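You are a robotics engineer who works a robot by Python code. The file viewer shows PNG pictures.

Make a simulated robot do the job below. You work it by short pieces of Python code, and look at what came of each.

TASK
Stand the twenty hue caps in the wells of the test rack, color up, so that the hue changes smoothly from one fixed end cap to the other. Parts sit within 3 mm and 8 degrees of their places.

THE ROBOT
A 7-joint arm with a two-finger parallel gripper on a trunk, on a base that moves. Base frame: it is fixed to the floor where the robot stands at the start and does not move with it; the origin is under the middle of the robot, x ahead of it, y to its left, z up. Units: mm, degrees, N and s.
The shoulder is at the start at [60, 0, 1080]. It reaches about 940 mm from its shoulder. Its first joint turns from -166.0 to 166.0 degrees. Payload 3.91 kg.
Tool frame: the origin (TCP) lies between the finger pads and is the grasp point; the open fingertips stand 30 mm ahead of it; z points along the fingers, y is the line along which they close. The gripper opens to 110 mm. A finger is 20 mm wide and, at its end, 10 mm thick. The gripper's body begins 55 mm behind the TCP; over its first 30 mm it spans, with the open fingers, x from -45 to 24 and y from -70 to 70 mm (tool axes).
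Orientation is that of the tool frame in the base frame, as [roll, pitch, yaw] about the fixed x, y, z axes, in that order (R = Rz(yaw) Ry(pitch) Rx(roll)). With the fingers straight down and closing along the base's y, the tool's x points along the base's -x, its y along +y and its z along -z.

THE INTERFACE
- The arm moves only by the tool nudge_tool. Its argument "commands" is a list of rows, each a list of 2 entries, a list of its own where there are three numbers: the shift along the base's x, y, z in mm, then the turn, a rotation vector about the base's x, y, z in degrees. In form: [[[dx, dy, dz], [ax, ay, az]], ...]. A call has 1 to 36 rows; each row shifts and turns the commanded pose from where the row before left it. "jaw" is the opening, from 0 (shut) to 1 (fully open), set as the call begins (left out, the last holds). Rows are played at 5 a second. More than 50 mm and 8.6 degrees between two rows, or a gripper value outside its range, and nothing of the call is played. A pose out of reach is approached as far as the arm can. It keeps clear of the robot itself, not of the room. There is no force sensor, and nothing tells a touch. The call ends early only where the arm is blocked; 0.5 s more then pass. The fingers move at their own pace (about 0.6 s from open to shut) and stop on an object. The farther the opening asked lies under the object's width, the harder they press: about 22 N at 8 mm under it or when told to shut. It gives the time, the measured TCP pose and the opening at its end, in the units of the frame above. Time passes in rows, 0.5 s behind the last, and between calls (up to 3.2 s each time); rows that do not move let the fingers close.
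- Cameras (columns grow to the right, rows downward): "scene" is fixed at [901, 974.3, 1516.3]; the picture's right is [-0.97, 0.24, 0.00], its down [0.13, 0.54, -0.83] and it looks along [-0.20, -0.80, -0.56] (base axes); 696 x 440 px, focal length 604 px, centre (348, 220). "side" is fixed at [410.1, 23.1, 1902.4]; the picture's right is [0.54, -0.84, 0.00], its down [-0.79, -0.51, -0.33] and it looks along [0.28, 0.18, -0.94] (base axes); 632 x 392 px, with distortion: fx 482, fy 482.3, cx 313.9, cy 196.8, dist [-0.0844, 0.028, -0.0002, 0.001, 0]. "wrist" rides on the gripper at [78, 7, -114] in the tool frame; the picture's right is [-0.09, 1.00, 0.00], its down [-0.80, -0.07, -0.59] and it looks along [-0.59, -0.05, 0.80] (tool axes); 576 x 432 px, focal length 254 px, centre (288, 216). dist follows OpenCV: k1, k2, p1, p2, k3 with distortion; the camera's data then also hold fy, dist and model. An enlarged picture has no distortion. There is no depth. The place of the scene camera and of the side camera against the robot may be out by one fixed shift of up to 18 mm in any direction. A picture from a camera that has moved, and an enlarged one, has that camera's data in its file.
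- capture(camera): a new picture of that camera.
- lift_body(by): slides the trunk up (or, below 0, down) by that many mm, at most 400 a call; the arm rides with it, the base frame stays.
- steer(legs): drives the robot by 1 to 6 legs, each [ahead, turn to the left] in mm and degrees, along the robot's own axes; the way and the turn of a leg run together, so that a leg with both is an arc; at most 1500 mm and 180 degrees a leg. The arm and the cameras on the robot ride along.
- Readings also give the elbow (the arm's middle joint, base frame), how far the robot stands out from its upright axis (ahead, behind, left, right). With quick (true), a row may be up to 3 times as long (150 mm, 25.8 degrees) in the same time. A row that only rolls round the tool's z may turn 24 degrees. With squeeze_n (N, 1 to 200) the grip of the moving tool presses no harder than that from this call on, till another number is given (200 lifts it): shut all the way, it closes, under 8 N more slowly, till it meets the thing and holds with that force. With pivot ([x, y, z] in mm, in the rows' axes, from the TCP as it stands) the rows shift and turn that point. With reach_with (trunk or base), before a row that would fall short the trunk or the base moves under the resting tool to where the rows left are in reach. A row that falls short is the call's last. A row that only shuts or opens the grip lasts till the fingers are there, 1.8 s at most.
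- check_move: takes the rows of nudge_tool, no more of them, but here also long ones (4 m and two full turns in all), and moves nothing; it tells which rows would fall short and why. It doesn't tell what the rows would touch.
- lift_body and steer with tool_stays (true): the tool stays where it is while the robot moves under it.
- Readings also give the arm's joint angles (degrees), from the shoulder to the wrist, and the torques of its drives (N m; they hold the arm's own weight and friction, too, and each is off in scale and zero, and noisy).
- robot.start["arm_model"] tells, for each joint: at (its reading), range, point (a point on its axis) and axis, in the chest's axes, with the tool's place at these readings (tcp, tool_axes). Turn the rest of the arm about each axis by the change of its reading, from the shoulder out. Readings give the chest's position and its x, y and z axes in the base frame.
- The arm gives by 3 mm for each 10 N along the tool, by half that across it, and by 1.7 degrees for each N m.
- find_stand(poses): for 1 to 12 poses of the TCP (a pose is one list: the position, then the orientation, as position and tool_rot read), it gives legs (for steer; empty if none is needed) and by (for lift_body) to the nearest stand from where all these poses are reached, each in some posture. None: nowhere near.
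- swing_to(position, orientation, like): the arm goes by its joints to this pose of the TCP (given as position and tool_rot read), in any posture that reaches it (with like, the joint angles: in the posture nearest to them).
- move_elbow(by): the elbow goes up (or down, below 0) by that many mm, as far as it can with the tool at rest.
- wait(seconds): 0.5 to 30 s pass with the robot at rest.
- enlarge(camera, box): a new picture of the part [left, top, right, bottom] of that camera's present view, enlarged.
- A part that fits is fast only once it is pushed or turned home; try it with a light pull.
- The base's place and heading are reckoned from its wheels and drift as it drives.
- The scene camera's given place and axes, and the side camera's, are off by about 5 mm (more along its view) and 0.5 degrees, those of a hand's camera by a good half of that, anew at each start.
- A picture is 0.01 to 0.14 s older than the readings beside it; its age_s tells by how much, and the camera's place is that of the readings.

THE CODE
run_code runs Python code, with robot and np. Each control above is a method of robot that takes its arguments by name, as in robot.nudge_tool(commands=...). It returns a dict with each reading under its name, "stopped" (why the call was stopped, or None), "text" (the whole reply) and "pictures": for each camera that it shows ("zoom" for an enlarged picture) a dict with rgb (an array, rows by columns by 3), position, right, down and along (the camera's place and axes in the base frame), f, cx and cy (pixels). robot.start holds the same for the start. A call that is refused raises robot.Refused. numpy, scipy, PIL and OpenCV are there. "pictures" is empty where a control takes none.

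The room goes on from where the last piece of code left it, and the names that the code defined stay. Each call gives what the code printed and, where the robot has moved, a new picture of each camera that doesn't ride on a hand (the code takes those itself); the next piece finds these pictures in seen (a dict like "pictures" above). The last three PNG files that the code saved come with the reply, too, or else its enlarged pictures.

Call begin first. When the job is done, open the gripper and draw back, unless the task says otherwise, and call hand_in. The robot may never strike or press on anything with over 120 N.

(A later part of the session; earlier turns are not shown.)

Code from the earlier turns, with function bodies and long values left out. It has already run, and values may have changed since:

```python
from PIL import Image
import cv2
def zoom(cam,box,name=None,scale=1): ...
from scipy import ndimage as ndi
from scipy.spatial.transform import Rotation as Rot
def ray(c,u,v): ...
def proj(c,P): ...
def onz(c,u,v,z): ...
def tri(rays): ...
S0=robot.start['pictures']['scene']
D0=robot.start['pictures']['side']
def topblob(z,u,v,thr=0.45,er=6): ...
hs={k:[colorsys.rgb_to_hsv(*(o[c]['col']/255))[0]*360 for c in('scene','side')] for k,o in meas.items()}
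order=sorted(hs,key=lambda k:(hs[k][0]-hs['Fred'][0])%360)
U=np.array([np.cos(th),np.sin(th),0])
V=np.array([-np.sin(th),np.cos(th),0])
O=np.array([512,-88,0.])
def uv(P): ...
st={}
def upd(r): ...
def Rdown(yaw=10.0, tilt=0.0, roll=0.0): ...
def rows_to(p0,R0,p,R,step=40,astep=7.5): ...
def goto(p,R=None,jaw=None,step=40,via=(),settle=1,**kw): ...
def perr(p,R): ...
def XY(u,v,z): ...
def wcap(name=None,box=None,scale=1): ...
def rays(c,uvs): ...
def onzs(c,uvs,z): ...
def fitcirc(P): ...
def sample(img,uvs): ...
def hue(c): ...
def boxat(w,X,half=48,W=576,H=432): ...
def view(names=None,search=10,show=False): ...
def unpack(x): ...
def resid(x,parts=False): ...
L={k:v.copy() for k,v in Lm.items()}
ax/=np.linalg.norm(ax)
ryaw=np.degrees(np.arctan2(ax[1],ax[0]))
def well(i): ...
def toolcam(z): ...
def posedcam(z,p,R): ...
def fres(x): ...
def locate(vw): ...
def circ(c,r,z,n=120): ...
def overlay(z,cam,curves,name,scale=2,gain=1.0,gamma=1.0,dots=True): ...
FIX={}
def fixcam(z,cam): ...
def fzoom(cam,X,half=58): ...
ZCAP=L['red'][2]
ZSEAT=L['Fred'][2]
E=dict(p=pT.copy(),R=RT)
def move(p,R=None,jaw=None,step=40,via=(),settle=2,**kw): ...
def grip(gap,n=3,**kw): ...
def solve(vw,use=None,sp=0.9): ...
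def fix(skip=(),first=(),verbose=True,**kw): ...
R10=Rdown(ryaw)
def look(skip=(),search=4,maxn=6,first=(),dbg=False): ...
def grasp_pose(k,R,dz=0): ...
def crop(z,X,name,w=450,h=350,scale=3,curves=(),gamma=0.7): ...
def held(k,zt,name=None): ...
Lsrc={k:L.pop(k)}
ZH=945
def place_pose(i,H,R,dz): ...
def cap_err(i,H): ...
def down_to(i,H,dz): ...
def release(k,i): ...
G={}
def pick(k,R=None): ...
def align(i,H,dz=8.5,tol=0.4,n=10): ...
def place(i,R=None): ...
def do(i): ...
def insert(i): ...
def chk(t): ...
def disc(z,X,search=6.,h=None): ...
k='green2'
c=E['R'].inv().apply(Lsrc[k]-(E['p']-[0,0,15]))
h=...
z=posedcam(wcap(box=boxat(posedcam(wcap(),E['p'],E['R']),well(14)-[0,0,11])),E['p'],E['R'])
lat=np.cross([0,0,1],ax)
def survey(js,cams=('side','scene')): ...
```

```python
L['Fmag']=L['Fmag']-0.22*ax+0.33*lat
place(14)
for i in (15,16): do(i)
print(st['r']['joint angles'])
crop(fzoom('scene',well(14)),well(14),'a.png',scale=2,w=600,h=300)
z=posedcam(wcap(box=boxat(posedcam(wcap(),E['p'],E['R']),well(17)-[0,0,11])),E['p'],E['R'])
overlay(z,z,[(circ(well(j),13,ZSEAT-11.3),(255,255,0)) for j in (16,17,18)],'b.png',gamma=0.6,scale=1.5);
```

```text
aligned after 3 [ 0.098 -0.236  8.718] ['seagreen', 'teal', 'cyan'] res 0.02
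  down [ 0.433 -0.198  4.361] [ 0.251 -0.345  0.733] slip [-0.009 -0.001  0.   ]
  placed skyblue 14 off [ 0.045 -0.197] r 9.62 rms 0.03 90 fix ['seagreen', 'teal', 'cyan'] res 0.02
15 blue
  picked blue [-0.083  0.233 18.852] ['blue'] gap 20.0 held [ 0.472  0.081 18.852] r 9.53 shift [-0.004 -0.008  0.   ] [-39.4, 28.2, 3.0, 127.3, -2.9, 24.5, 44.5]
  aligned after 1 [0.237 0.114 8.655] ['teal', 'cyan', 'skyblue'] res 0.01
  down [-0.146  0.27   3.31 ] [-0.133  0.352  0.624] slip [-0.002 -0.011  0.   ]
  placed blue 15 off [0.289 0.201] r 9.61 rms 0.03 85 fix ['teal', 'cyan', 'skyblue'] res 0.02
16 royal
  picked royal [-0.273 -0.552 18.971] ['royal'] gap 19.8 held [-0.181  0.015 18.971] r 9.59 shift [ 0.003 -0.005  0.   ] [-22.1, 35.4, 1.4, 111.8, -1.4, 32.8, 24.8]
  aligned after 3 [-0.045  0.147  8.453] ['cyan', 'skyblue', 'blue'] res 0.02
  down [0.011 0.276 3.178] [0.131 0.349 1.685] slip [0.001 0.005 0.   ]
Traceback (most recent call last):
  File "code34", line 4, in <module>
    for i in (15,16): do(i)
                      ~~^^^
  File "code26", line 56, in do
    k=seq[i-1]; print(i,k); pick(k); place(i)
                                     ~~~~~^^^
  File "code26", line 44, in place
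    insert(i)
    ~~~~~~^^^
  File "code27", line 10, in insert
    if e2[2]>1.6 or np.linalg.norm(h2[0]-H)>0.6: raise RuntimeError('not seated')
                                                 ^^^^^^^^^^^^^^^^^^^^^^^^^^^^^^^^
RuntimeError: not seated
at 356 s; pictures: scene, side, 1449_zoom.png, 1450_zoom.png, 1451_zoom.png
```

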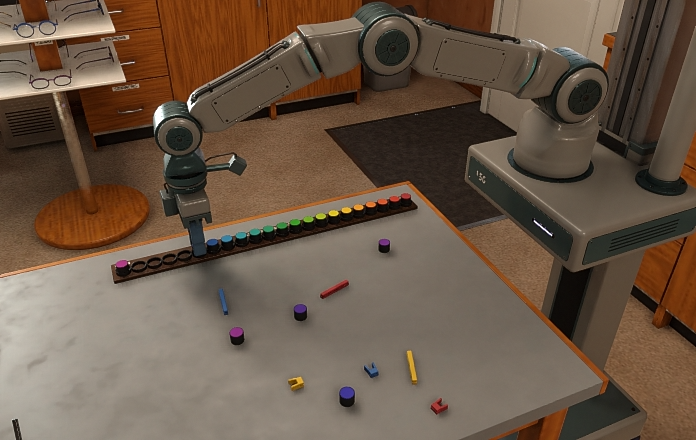

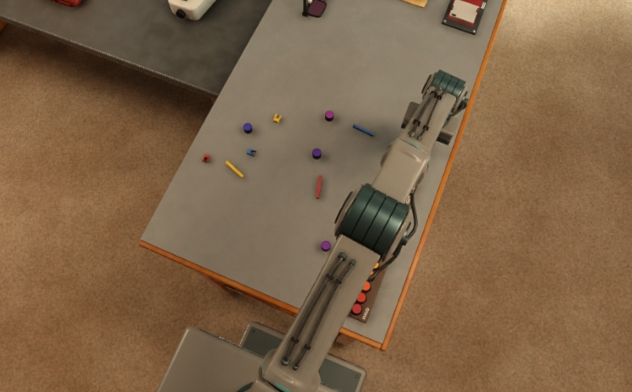

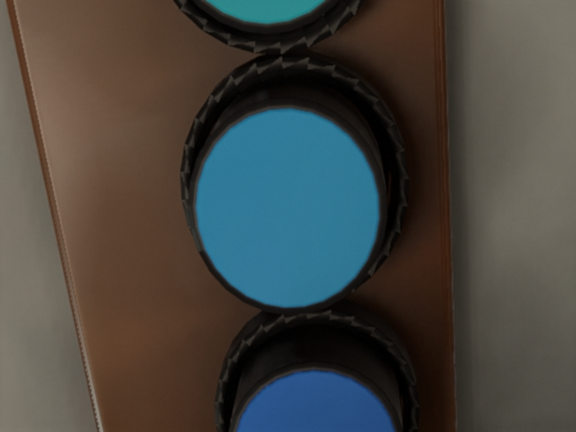

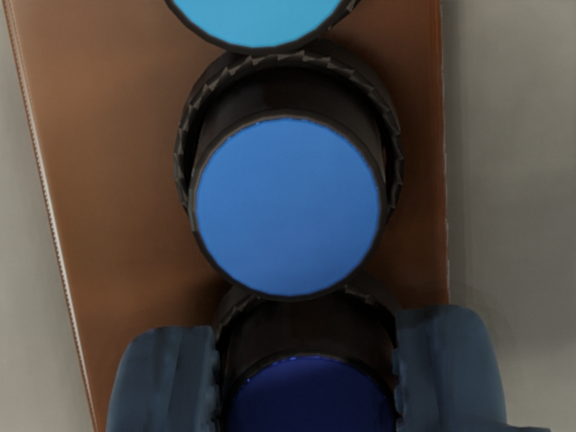

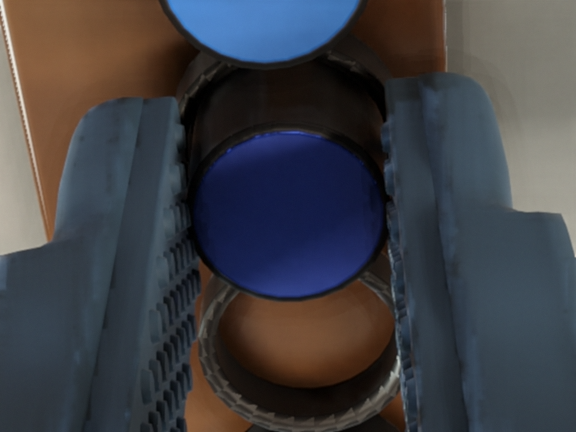

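```python
e,info=down_to(16,G['H'],0.5); print(e,held('royal',G['zt'])[0]-G['H'])
if e[2]<1.4: release('royal',16)
crop(fzoom('scene',well(14)),well(14),'a.png',scale=2,w=600,h=300)
Sc=fixcam(S0,'scene'); Dc=fixcam(D0,'side')
for n,p in dict(cab_foot=(566,249),cab_foot2=(608,279),cab_b=(690,340),stand_front=(90,247),stand_r=(150,208)).items():
    X=onz(Sc,*p,0); print(n,X,uv(X))
for n,p in dict(c0=(385,350),far_right=(507,0)).items(): print(n,uv(onz(Dc,*p,852)))
for n,p in dict(a=(631,0),b=(631,391),c=(400,391)).items(): print('side floor',n,uv(onz(Dc,*p,0)))
z=zoom('scene',[500,100,696,400],'b.png',1.3)
```

```text
[ 0.186  0.428 -0.024] [-0.003  0.004  0.   ]
  placed royal 16 off [0.122 0.394] r 9.59 rms 0.04 90 fix ['cyan', 'skyblue', 'blue'] res 0.01
cab_foot [-436.727 -772.674    0.   ] [-1053.206  -509.527     0.   ]
cab_foot2 [-494.615 -559.819    0.   ] [-1073.252  -289.855     0.   ]
cab_b [-580.848 -203.491    0.   ] [-1096.3      76.035     0.   ]
stand_front [ 1490.159 -1249.941     0.   ] [  761.53  -1314.144     0.   ]
stand_r [ 1254.897 -1498.857     0.   ] [  486.618 -1518.425     0.   ]
c0 [ 11.537 -11.811 852.   ]
far_right [1010.636  -14.635  852.   ]
side floor a [2150.517 -717.408    0.   ]
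side floor b [  282.458 -1047.281     0.   ]
side floor c [ -42.71  -219.414    0.   ]
at 360 s; pictures: scene, side, a.png, b.png
```

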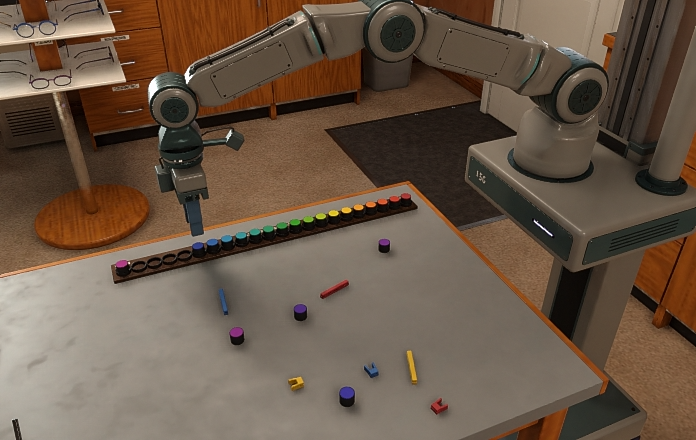

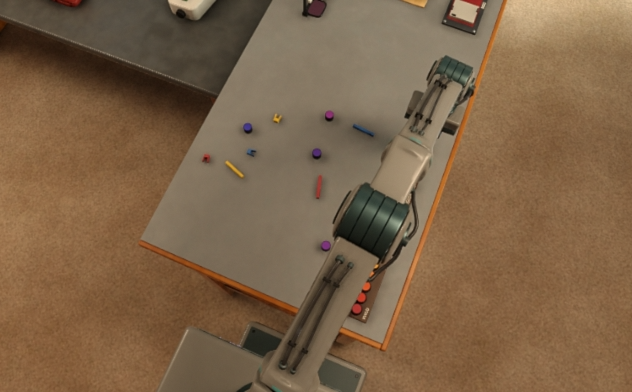

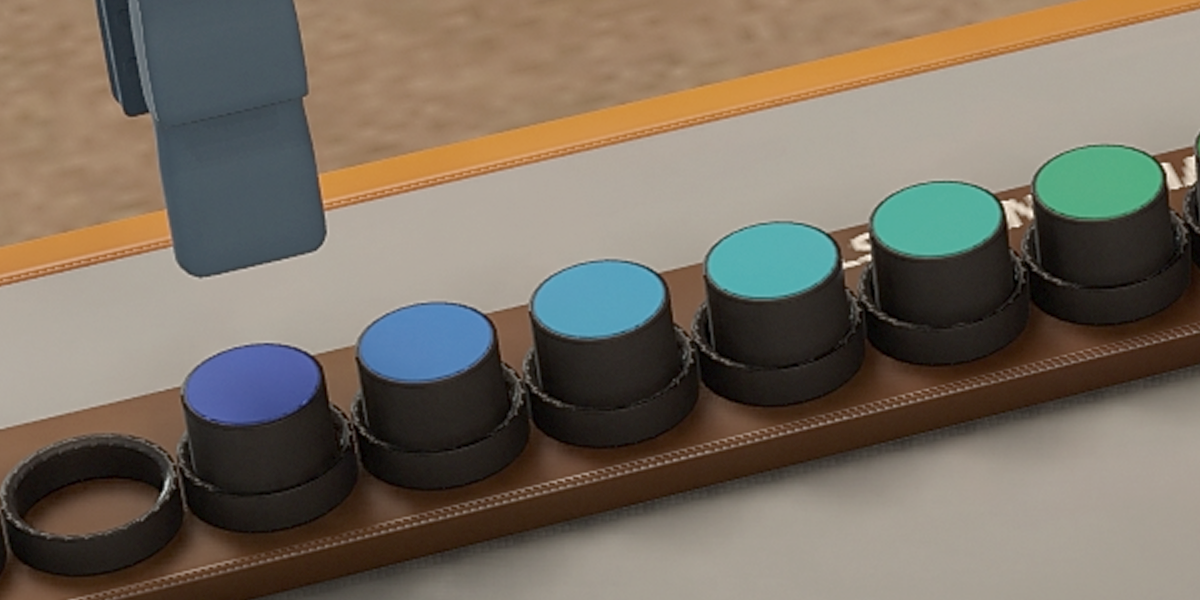

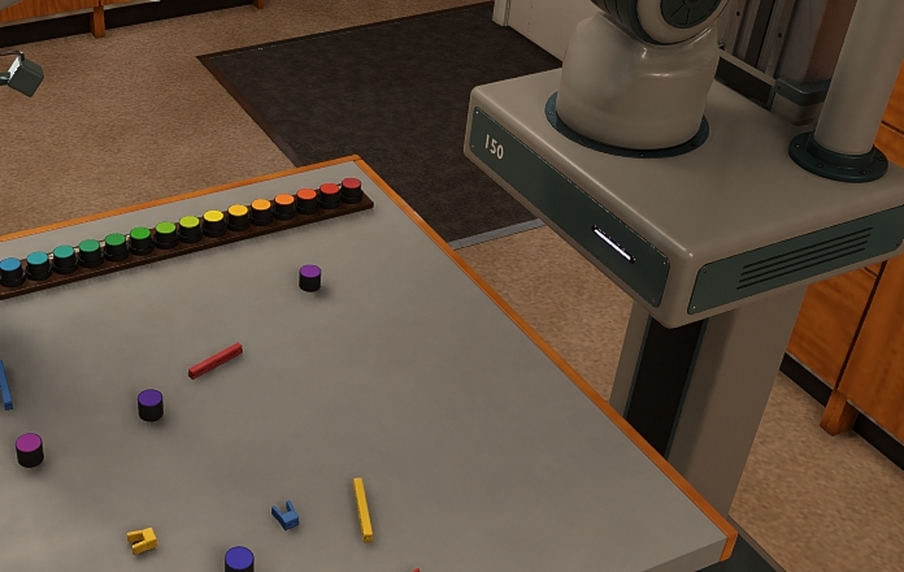

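```python
def insert(i):
    k,H,zt=G['k'],G['H'],G['zt']
    if not align(i,H): raise RuntimeError('no alignment')
    e1,info=down_to(i,H,4.0); h1=held(k,zt)
    if e1[2]>5.4 or np.linalg.norm(h1[0]-H)>0.5:
        move(E['p']+[0,0,6],step=3); raise RuntimeError('stuck at rim %s %s'%(e1,h1))
    e2,info=down_to(i,H,0.5)
    if 1.3<e2[2]<2.5: e2,info=down_to(i,H,0.7)
    h2=held(k,zt)
    print('  down',e1,e2,'slip',h2[0]-H)
    if e2[2]>1.6 or np.linalg.norm(h2[0]-H)>0.6: raise RuntimeError('not seated')
    if release(k,i)>1.0: raise RuntimeError('off centre')
print(chk(well(17)+[0,0,19]))
do(17)
print(st['r']['joint angles'])
crop(fzoom('scene',well(16)),well(16),'a.png',scale=2,w=600,h=300);
```

```text
every row is in reach
17 indigo
  picked indigo [ 0.323  0.265 19.105] ['indigo'] gap 20.0 held [ 0.521  0.011 19.105] r 9.58 shift [-0.012  0.005  0.   ] [-28.3, 57.9, 0.7, 64.4, -0.8, 57.7, 29.1]
  aligned after 1 [0.101 0.183 8.426] ['skyblue', 'blue', 'royal'] res 0.02
  down [0.487 0.305 4.037] [0.49  0.329 0.141] slip [0.034 0.001 0.   ]
  placed indigo 17 off [0.255 0.351] r 9.59 rms 0.04 89 fix ['skyblue', 'blue', 'royal'] res 0.02
[6.8, 72.0, 0.9, 28.4, -0.5, 79.5, -6.6]
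at 377 s; pictures: scene, side, a.png
```

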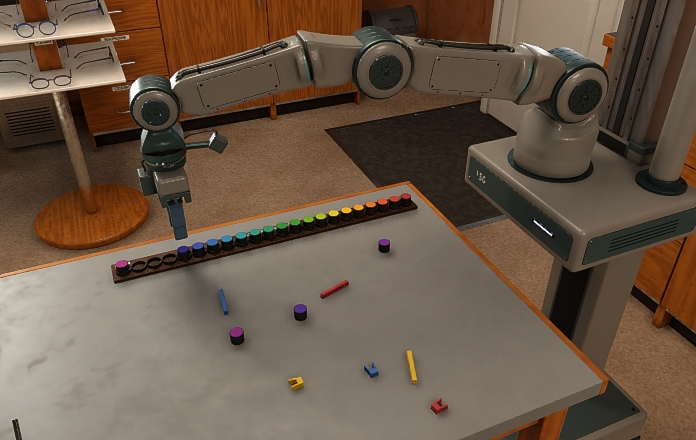

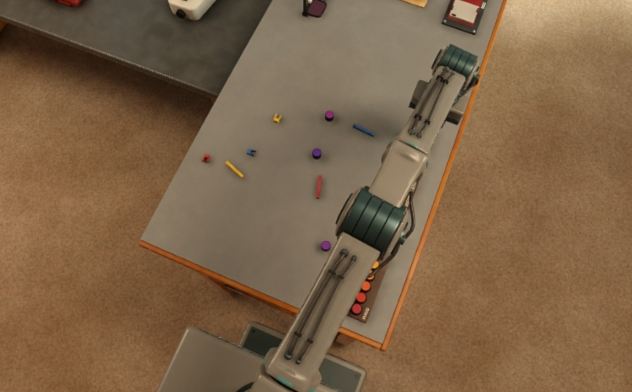

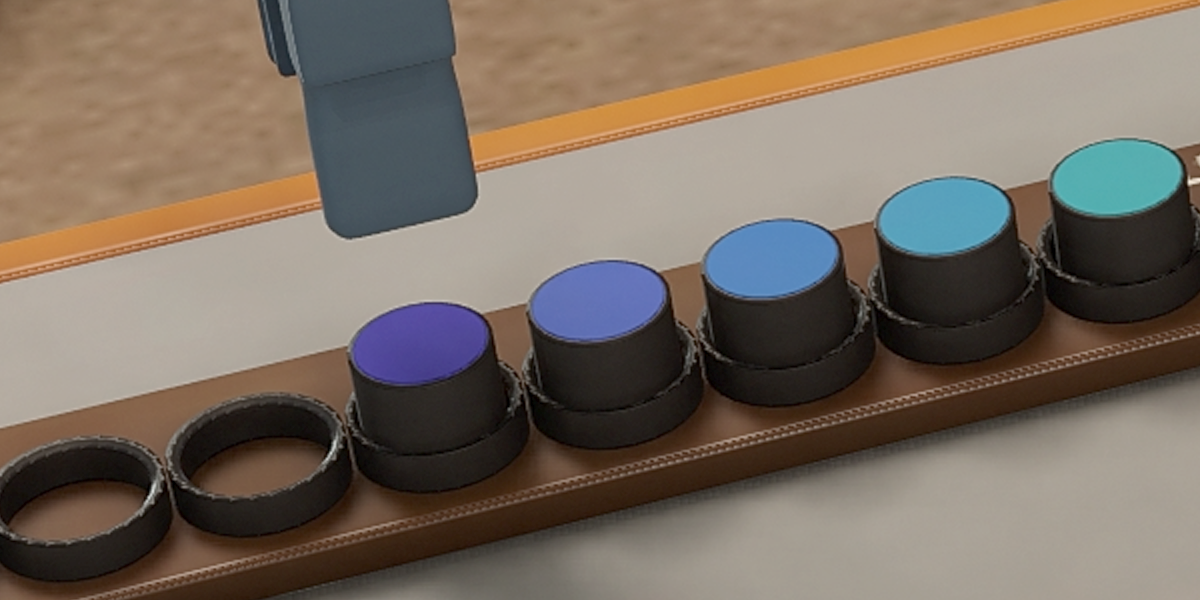

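```python
move(XY(300,130,1000),R10,step=35)
move(XY(120,157,1160),R10,step=40)
r=upd(robot.steer(legs=[[-180,0],[0,-90],[620,0]]))
b=r['robot x, y, heading']; print(r['stopped'],b,uv([b[0],b[1],0]),r['stands out'])
wcap('a.png');
```

```text
None [162.0, -620.5, -78.5] [-437.15  -463.633    0.   ] [435.0, 254.0, 258.0, 258.0]
at 389 s; pictures: scene, side, a.png
```

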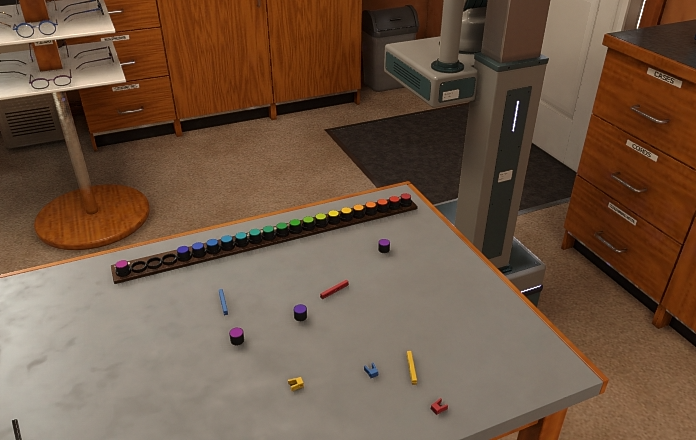

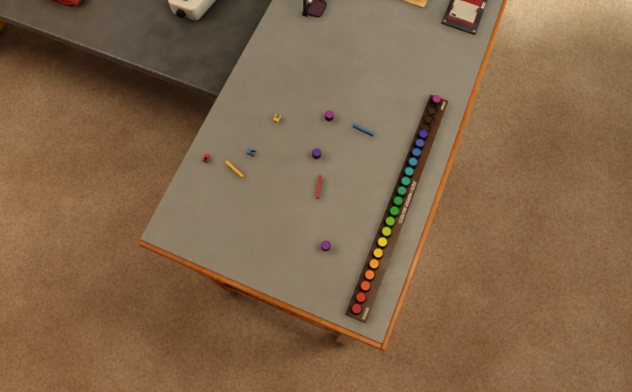

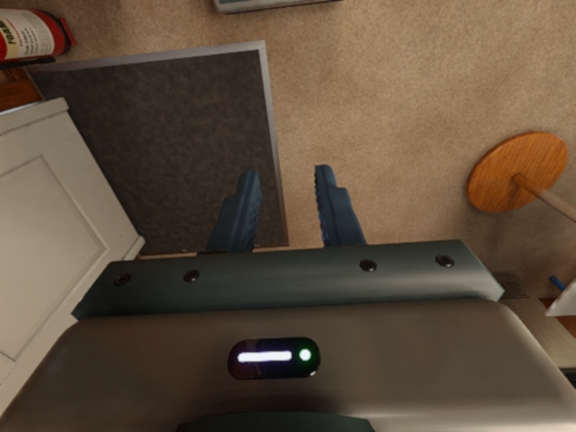

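```python
r=upd(robot.steer(legs=[[0,88.5],[800,0]]))
b=r['robot x, y, heading']; print(r['stopped'],b,uv([b[0],b[1],0]))
if not r['stopped'] and uv([b[0],b[1],0])[1]<-430:
    r=upd(robot.steer(legs=[[0,100-b[2]]]))
    b=r['robot x, y, heading']; print(r['stopped'],b,uv([b[0],b[1],0]))
wcap('a.png',scale=1.5);
```

```text
None [964.7, -493.9, 9.2] [ 375.339 -478.344    0.   ]
None [965.8, -495.2, 99.3] [ 376.196 -479.815    0.   ]
at 401 s; pictures: scene, side, a.png
```

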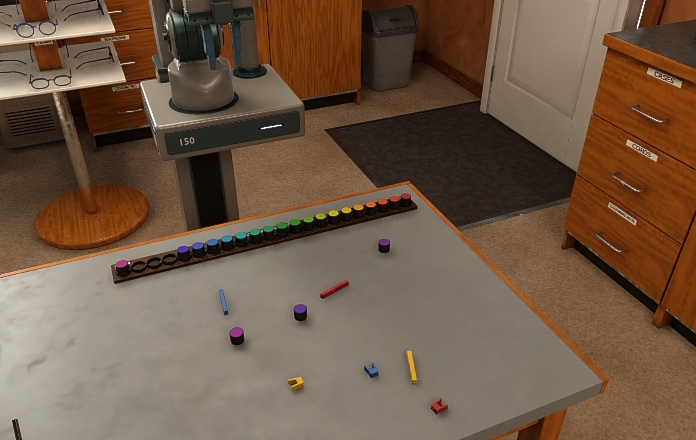

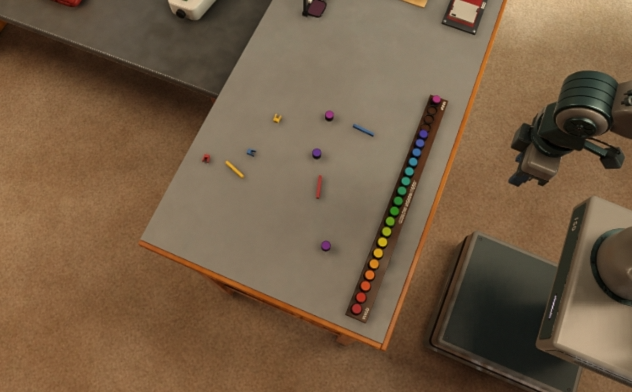

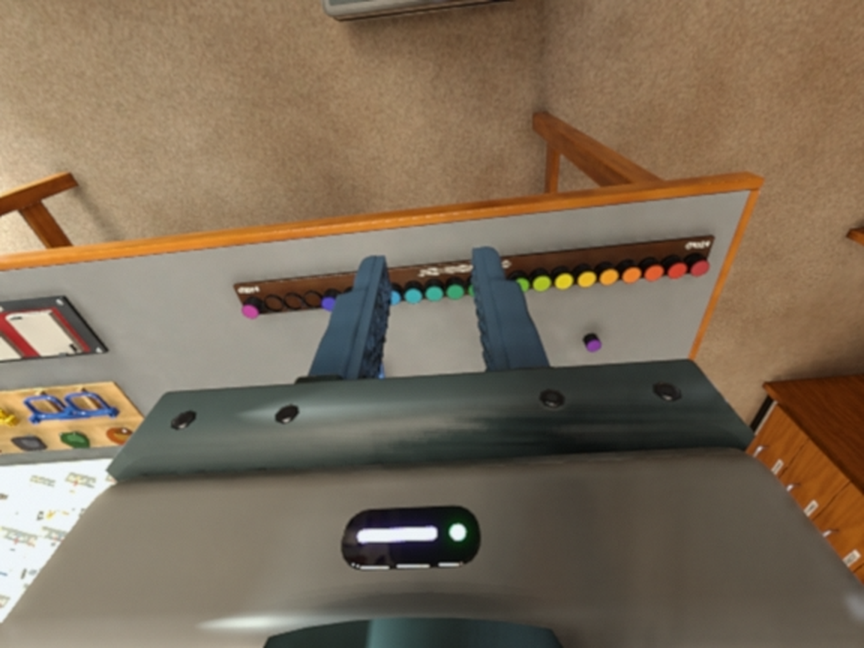

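```python
r=upd(robot.steer(legs=[[140,0]]))
b=r['robot x, y, heading']; print(r['stopped'],b,uv([b[0],b[1],0]),r['position'],r['tool_rot'])
E['p']=st['p'].copy(); E['R']=st['R']
move(XY(376,130,1080),Rdown(100),jaw=1.0,settle=3)
w=wcap(); cam=posedcam(w,E['p'],E['R'])
overlay(w,cam,[(circ(X,9.5,X[2],40),(255,255,255)) for X in L.values()],'a.png',scale=2,dots=False);
```

```text
None [944.4, -355.6, 99.2] [ 379.363 -338.62     0.   ] [882.4, 30.0, 1159.1] [179.9, -0.3, -81.2]
at 404 s; pictures: scene, side, a.png
```

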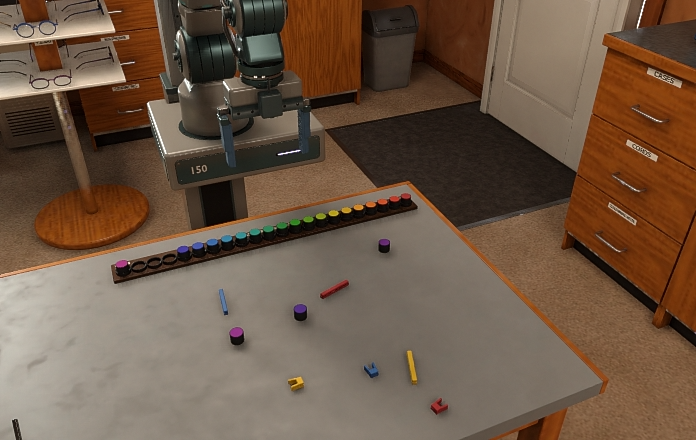

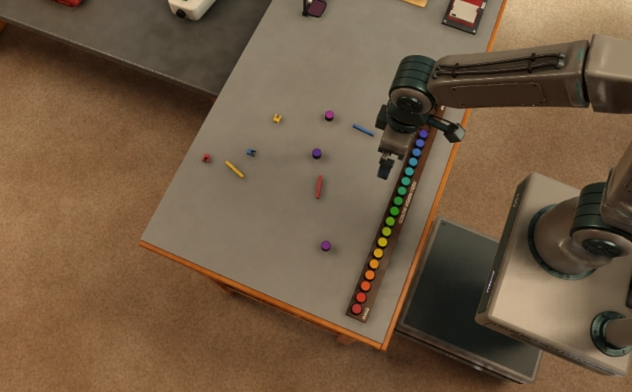

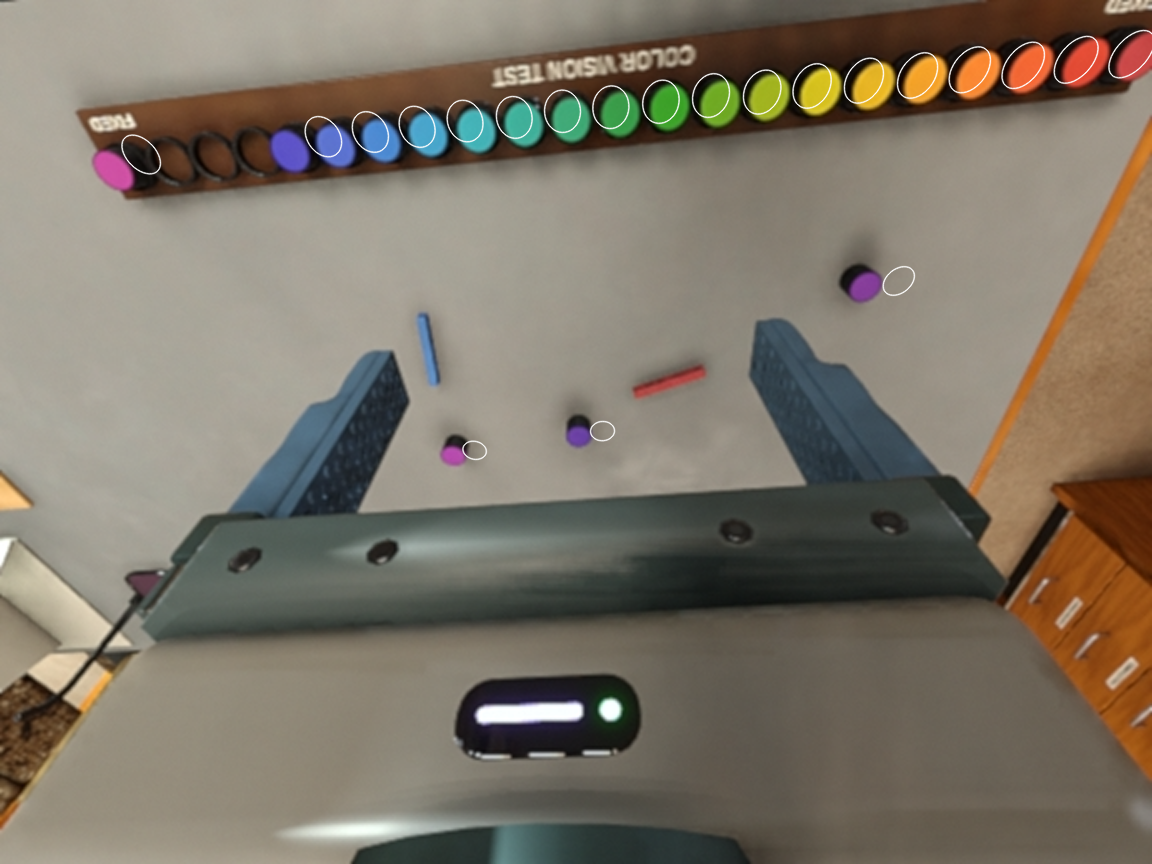

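```python
def apply_T(Rm,t):
    global O,U,V,ax,lat,ryaw,R10,ZCAP,ZSEAT
    for k in L: L[k]=Rm@L[k]+t
    O=Rm@O+t; O[2]=0; U=Rm@U; V=Rm@V
    for c in FIX: FIX[c]=(Rm@FIX[c][0]+t,Rm@FIX[c][1])
    ax=L['Fmag']-L['Fred']; ax/=np.linalg.norm(ax); lat=np.cross([0,0,1],ax); ryaw=np.degrees(np.arctan2(ax[1],ax[0])); R10=Rdown(ryaw)
    ZCAP+=t[2]; ZSEAT+=t[2]
def rigid2(A,B):
    a,b=A.mean(0),B.mean(0); A0,B0=A-a,B-b
    an=np.arctan2((A0[:,0]*B0[:,1]-A0[:,1]*B0[:,0]).sum(),(A0[:,:2]*B0[:,:2]).sum())
    Rm=Rot.from_euler('z',an).as_matrix(); t=b-Rm@a; return Rm,t,np.degrees(an),B-(A@Rm.T+t)
pts=dict(Fmag=(114,171),purple=(865,286),violet=(578,434),magenta=(453,454),indigo=(289,151))
A=np.array([L[k] for k in pts]); B=np.array([onz(cam,p[0]/2,p[1]/2,L[k][2]) for k,p in pts.items()])
Rm,t,an,res=rigid2(A,B); print(an,(B-A).mean(0),res); apply_T(Rm,t)
vs=[]
for (u,v_,z,yaw) in [(376,130,1080,100),(470,150,1020,70),(500,130,1030,10),(420,170,1060,10),(330,180,1030,30)]:
    move(XY(u,v_,z),Rdown(yaw),settle=3)
    vw=look(maxn=9,first=['Fmag','purple','violet','magenta']); vs.append(vw)
    p,R,info=solve(vw,sp=3); print(list(vw['obs']),info['d'],'res %.2f'%info['res'],st['r']['joint angles'])
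```

```text
0.5858096799928671 [19.339  6.555  0.   ] [[-1.37   1.057  0.   ]
 [ 0.739  1.     0.   ]
 [ 0.813 -1.378  0.   ]
 [-0.223 -1.541  0.   ]
 [ 0.041  0.862  0.   ]]
['Fmag', 'magenta', 'purple', 'violet', 'teal', 'seagreen', 'cyan', 'green2', 'skyblue'] [ 1.783 -2.137 -0.482 -0.008  0.06   0.124] res 0.15 [2.9, 10.4, 1.7, 115.8, -0.5, 53.8, -1.5]
['Fmag', 'magenta', 'violet', 'skyblue', 'blue', 'royal'] [ 0.925 -1.837  0.023 -0.015  0.017  0.115] res 0.13 [8.4, 20.1, -6.3, 113.6, 2.9, 46.6, 12.8]
['Fmag', 'magenta', 'skyblue', 'blue', 'royal', 'indigo'] [ 0.572 -1.218  0.566  0.034 -0.004  0.121] res 0.05 [1.7, 18.8, -19.5, 114.8, 8.3, 47.9, 63.3]
['magenta', 'violet', 'seagreen', 'green2', 'teal', 'cyan', 'skyblue', 'blue', 'royal'] [ 1.686 -1.615 -0.895  0.156  0.063  0.178] res 0.10 [-7.5, 18.7, -17.3, 109.1, 6.8, 53.4, 76.1]
['magenta', 'ygreen', 'green', 'green2', 'seagreen', 'teal', 'cyan'] [ 0.496 -3.257 -0.764  0.124  0.091  0.2  ] res 0.10 [-13.3, 21.5, -10.8, 109.6, 5.0, 49.5, 69.2]
at 412 s; pictures: scene, side, 1580_zoom.png, 1581_zoom.png, 1582_zoom.png
```

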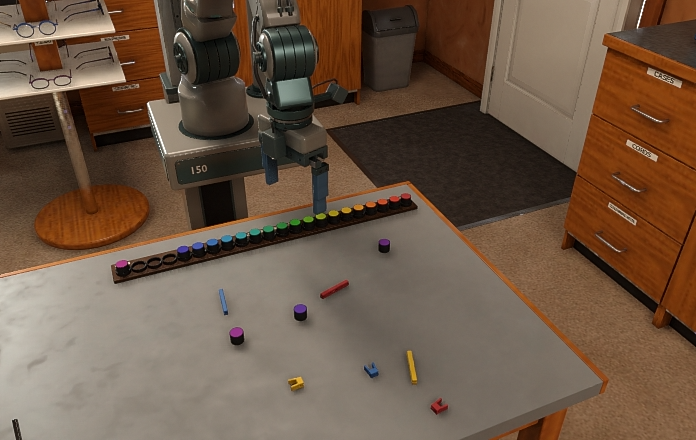

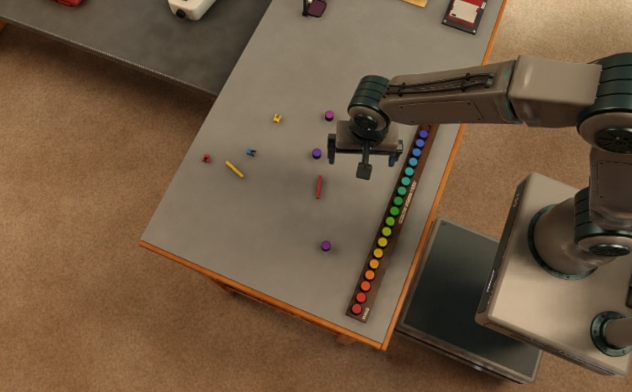

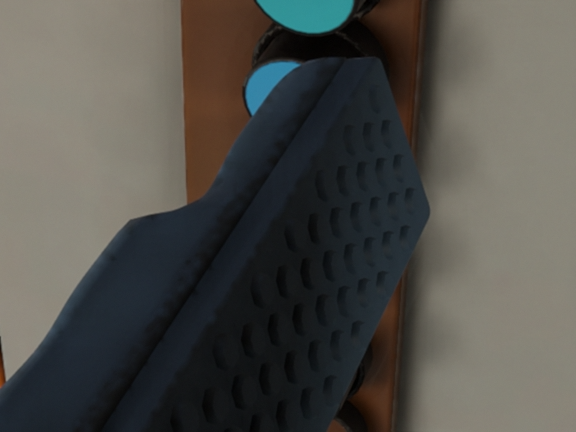

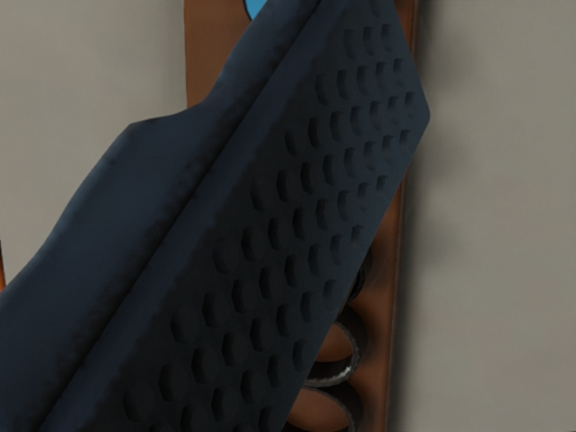

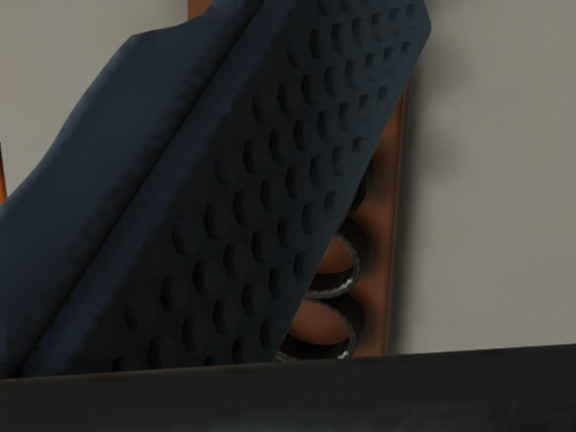

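```python
for it in range(2):
    sols=[solve(vw,sp=3) for vw in vs]
    d=np.mean([s[2]['d'] for s in sols],0); pm=np.mean([s[0] for s in sols],0); print(d)
    Rm=Rot.from_euler('z',-d[5],degrees=True).as_matrix(); apply_T(Rm,pm-d[:3]-Rm@pm)
print([round(solve(vw)[2]['res'],2) for vw in vs],ryaw)
E['p']=st['p'].copy(); E['R']=st['R']
t=well(18).copy(); t[2]=ZH
move(t,R10,via=[(t+[0,0,50],R10,40)],jaw=34/110,settle=3); fix()
z=posedcam(wcap(box=boxat(posedcam(wcap(),E['p'],E['R']),well(19)-[0,0,11])),E['p'],E['R'])
overlay(z,z,[(circ(well(j),13,ZSEAT-11.3),(255,255,0)) for j in (18,19,20)],'b.png',gamma=0.6,scale=1.5)
for k in ('violet','purple','magenta'): print(k,chk(grasp_pose(k,R10)))
```

```text
[ 1.092 -2.013 -0.31   0.058  0.046  0.148]
[-0.012 -0.029 -0.018  0.066  0.04   0.005]
[np.float64(0.14), np.float64(0.12), np.float64(0.05), np.float64(0.09), np.float64(0.1)] 10.318039401581446
  fix [-0.253 -0.984 -0.461] [ 0.313  0.123 -0.023] ['blue', 'royal', 'indigo', 'Fmag'] res 0.069 r [0.031 0.031 0.028 0.038] sd [0.059 0.07  0.105]
violet every row is in reach
purple every row is in reach
magenta every row is in reach
at 415 s; pictures: scene, side, b.png
```

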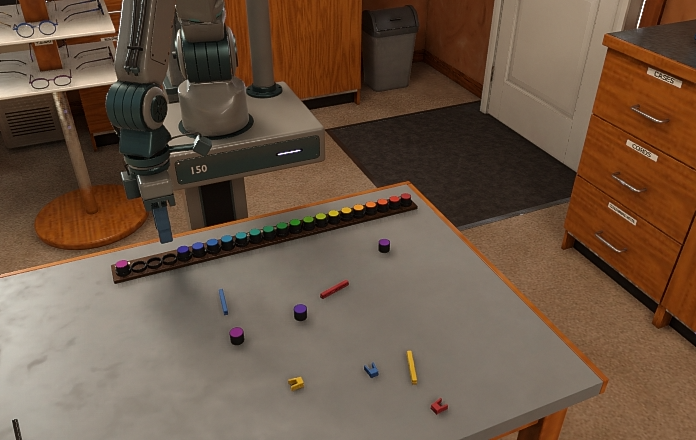

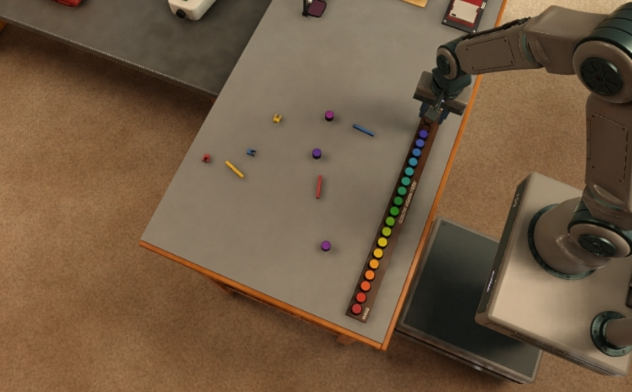

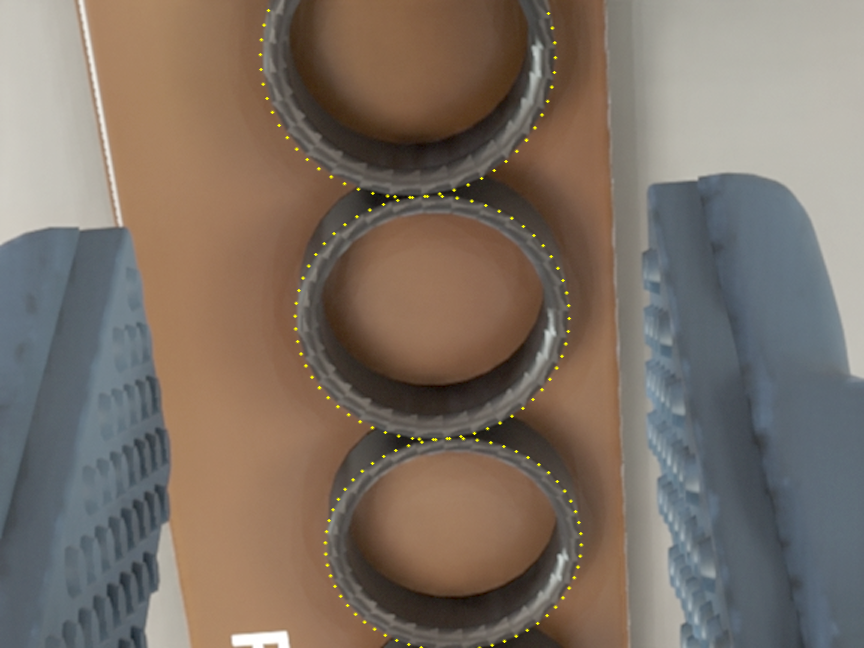

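```python
for i in (18,19,20): do(i)
crop(fzoom('scene',well(19)),well(19),'a.png',scale=2,w=600,h=300);
```

```text
18 violet
  picked violet [ 0.06  -0.127 18.393] ['violet'] gap 19.9 held [ 0.555  0.033 18.393] r 9.58 shift [-0.004  0.002  0.   ] [-10.3, 47.4, -15.7, 88.7, 16.2, 46.1, 77.2]
  aligned after 4 [0.15  0.089 8.644] ['blue', 'royal', 'indigo'] res 0.05
  down [0.036 0.036 4.52 ] [0.04  0.261 0.123] slip [0.033 0.002 0.   ]
  placed violet 18 off [0.145 0.115] r 9.60 rms 0.04 88 fix ['blue', 'royal', 'indigo', 'Fmag'] res 0.07
19 purple
  picked purple [ 0.415  0.65  18.407] ['purple', 'orange', 'orange2'] gap 19.8 held [ 0.315  0.002 18.407] r 9.61 shift [-0.003 -0.003  0.   ] [-33.5, 39.5, -14.2, 104.9, 14.9, 37.4, 99.6]
  aligned after 2 [-0.214 -0.097  7.326] ['royal', 'indigo', 'violet'] res 0.04
  down [-0.297 -0.047  4.931] [-0.239  0.007  0.178] slip [0.031 0.014 0.   ]
  placed purple 19 off [-0.388 -0.01 ] r 9.61 rms 0.04 87 fix ['royal', 'indigo', 'violet', 'Fmag'] res 0.04
20 magenta
  picked magenta [-0.029 -0.144 19.079] ['magenta'] gap 19.9 held [ 0.959  0.027 19.079] r 9.59 shift [-0.003 -0.009  0.   ] [0.7, 50.0, -15.3, 82.9, 15.7, 49.4, 68.0]
  aligned after 2 [0.116 0.142 8.712] ['indigo', 'violet', 'purple', 'Fmag'] res 0.03
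  down [0.09  0.366 3.52 ] [-0.107  0.11   0.573] slip [0.129 0.019 0.   ]
  placed magenta 20 off [0.149 0.082] r 9.63 rms 0.03 89 fix ['indigo', 'violet', 'purple', 'Fmag'] res 0.02
at 468 s; pictures: scene, side, a.png
```

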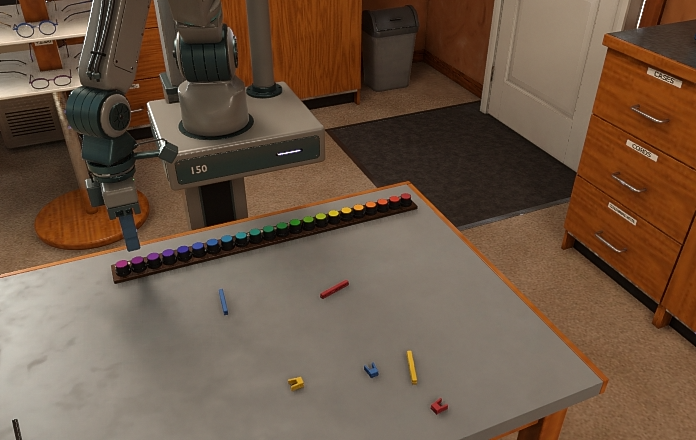

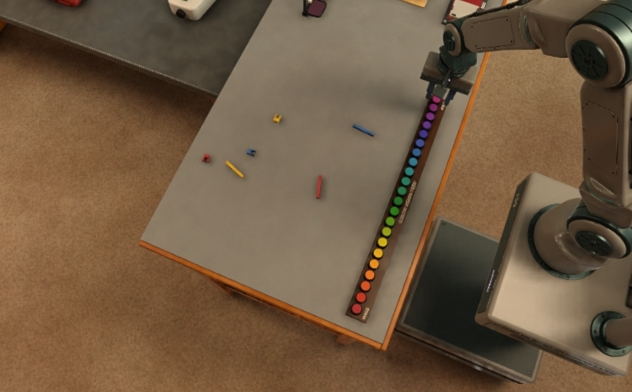

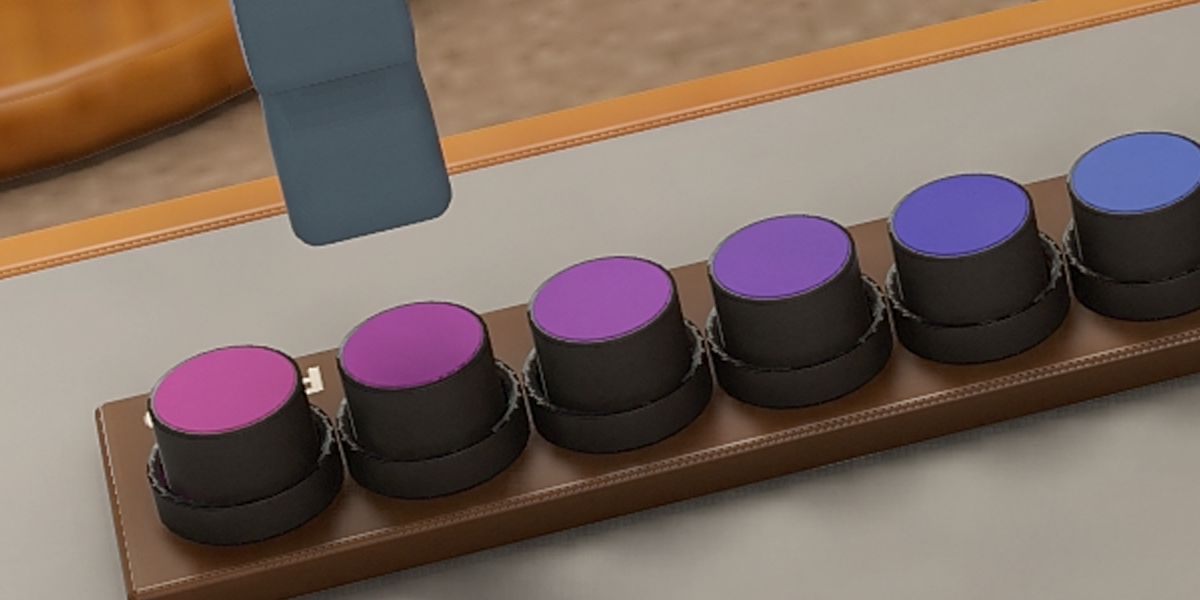

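```python
move(E['p']+[0,0,80],step=30)
move(XY(420,60,1180),Rdown(100),jaw=1.0,step=35)
r=upd(robot.steer(legs=[[-200,0]])); print(r['stopped'],r['position'],r['finger_gap'])
prev=None
for j,kk in enumerate(order):
    rs=[];hu=[]
    for n,cam in enumerate(('scene','side')):
        z=fzoom(cam,well(j),53 if cam=='side' else 58); d=disc(z,well(j),1.5,hs[kk][n])
        v=d['X']-z['position']; rs.append((z['position'],v/np.linalg.norm(v))); hu.append(hue(d['col']))
    X,err=tri(rs); e=X-well(j)
    print(j,kk,np.array([e@ax,e@lat,e[2]]).round(2),np.round(hu,1),'' if prev is None else np.round((np.array(hu)-prev)%360,1)); prev=np.array(hu)
zoom('side',[190,80,470,335],'a.png',1.6); zoom('scene',[100,170,430,300],'b.png',1.7)
now=robot.capture(camera='side')['pictures']['side']['rgb']
Image.fromarray(np.hstack([D0['rgb'],now])).save('c.png')
```

```text
None [963.7, -145.8, 1179.8] 109.8
0 Fred [ 0.06  0.02 -0.22] [0.8 3. ] 
1 red [-0.13  0.25 -0.16] [7.  7.8] [6.2 4.8]
2 redor [ 0.29  0.24 -0.17] [15.1 15.4] [8.1 7.7]
3 orange [-0.2   0.31 -0.15] [24.9 24.5] [9.8 9.1]
4 orange2 [ 0.02 -0.09 -0.06] [34.9 34. ] [10.   9.5]
5 amber [-0.3   0.05 -0.1 ] [43.4 41.9] [8.6 8. ]
6 yellow [ 0.41  0.02 -0.03] [51.4 49.9] [8.  7.9]
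7 lime [ 0.46  0.01 -0.04] [65.1 62.7] [13.6 12.8]
8 ygreen [-0.26  0.41 -0.06] [84.8 82.4] [19.7 19.7]
9 green [ 0.05 -0.4  -0.12] [109.7 107.1] [24.9 24.7]
10 green2 [ 0.03  0.09 -0.07] [127.7 122.5] [18.  15.4]
11 seagreen [ 0.29  0.17 -0.07] [149. 143.] [21.4 20.5]
12 teal [-0.11 -0.17 -0.05] [166.4 159.6] [17.4 16.6]
13 cyan [-0.18  0.38  0.05] [182.  174.5] [15.6 14.9]
14 skyblue [ 0.28 -0.44 -0.07] [198.  192.7] [16.1 18.2]
15 blue [ 0.67  0.06 -0.04] [213.9 211. ] [15.8 18.3]
16 royal [ 0.59  0.23 -0.23] [229.7 229.7] [15.9 18.6]
17 indigo [ 0.76  0.21 -0.23] [246.7 249.6] [16.9 20. ]
18 violet [ 0.53  0.02 -0.24] [268.6 275.8] [21.9 26.2]
19 purple [-0.01 -0.14 -0.26] [290.  301.5] [21.4 25.7]
20 magenta [ 0.5   0.05 -0.17] [308.8 317.9] [18.8 16.4]
21 Fmag [ 0.23  0.07 -0.17] [322.9 330. ] [14.2 12.1]
at 474 s; pictures: scene, side, a.png, b.png, c.png
```

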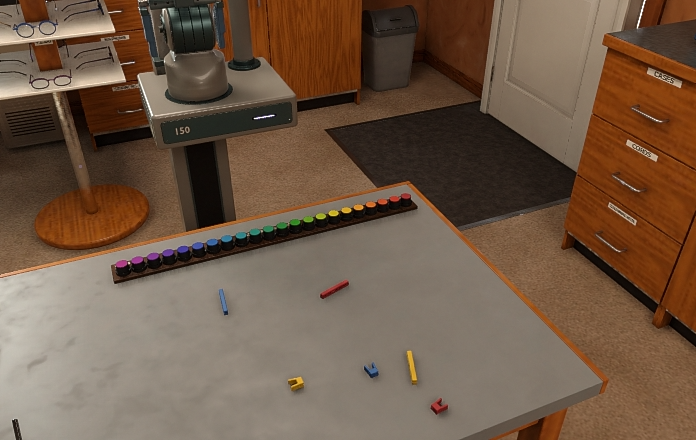

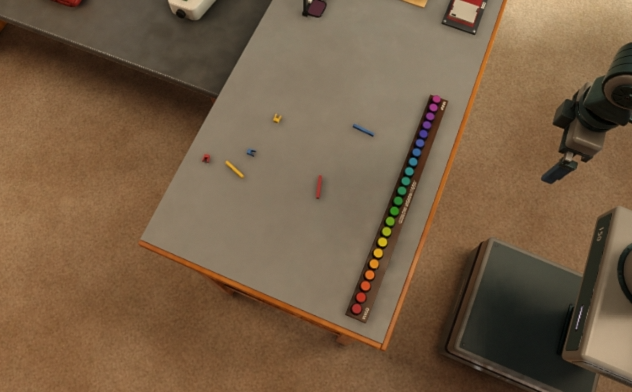

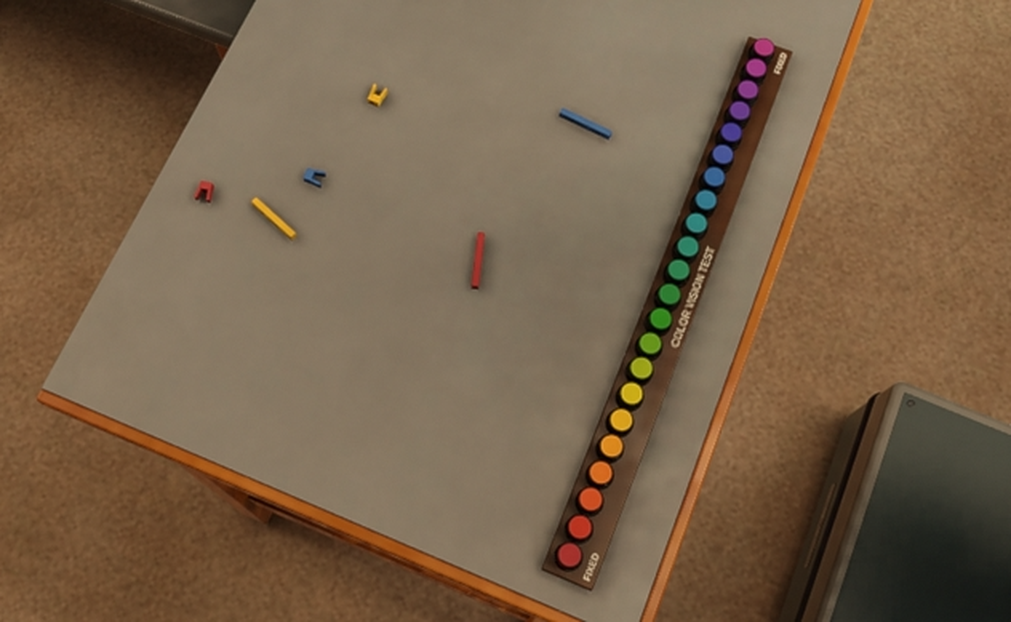

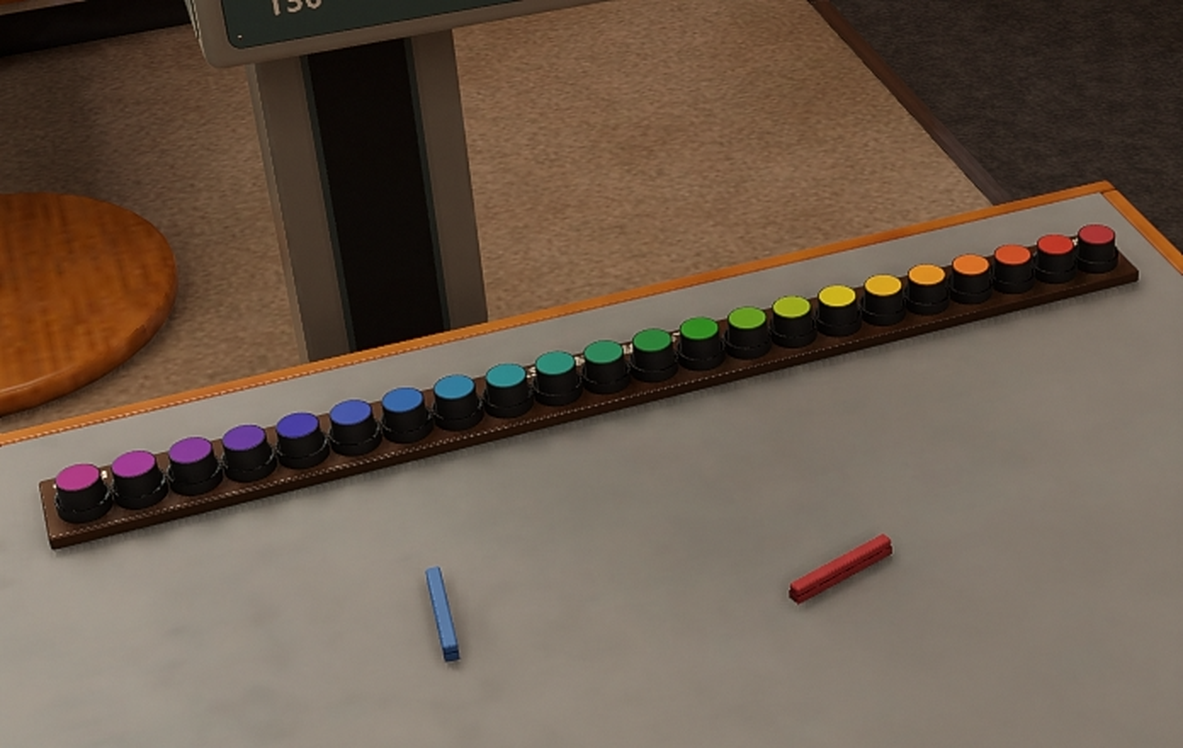

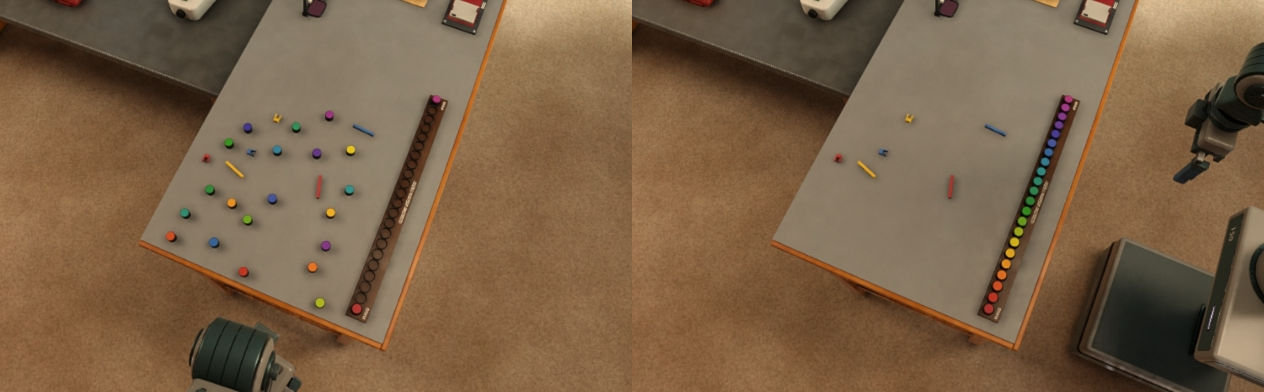

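Request:
hand_in()

```text
Handed in.
```

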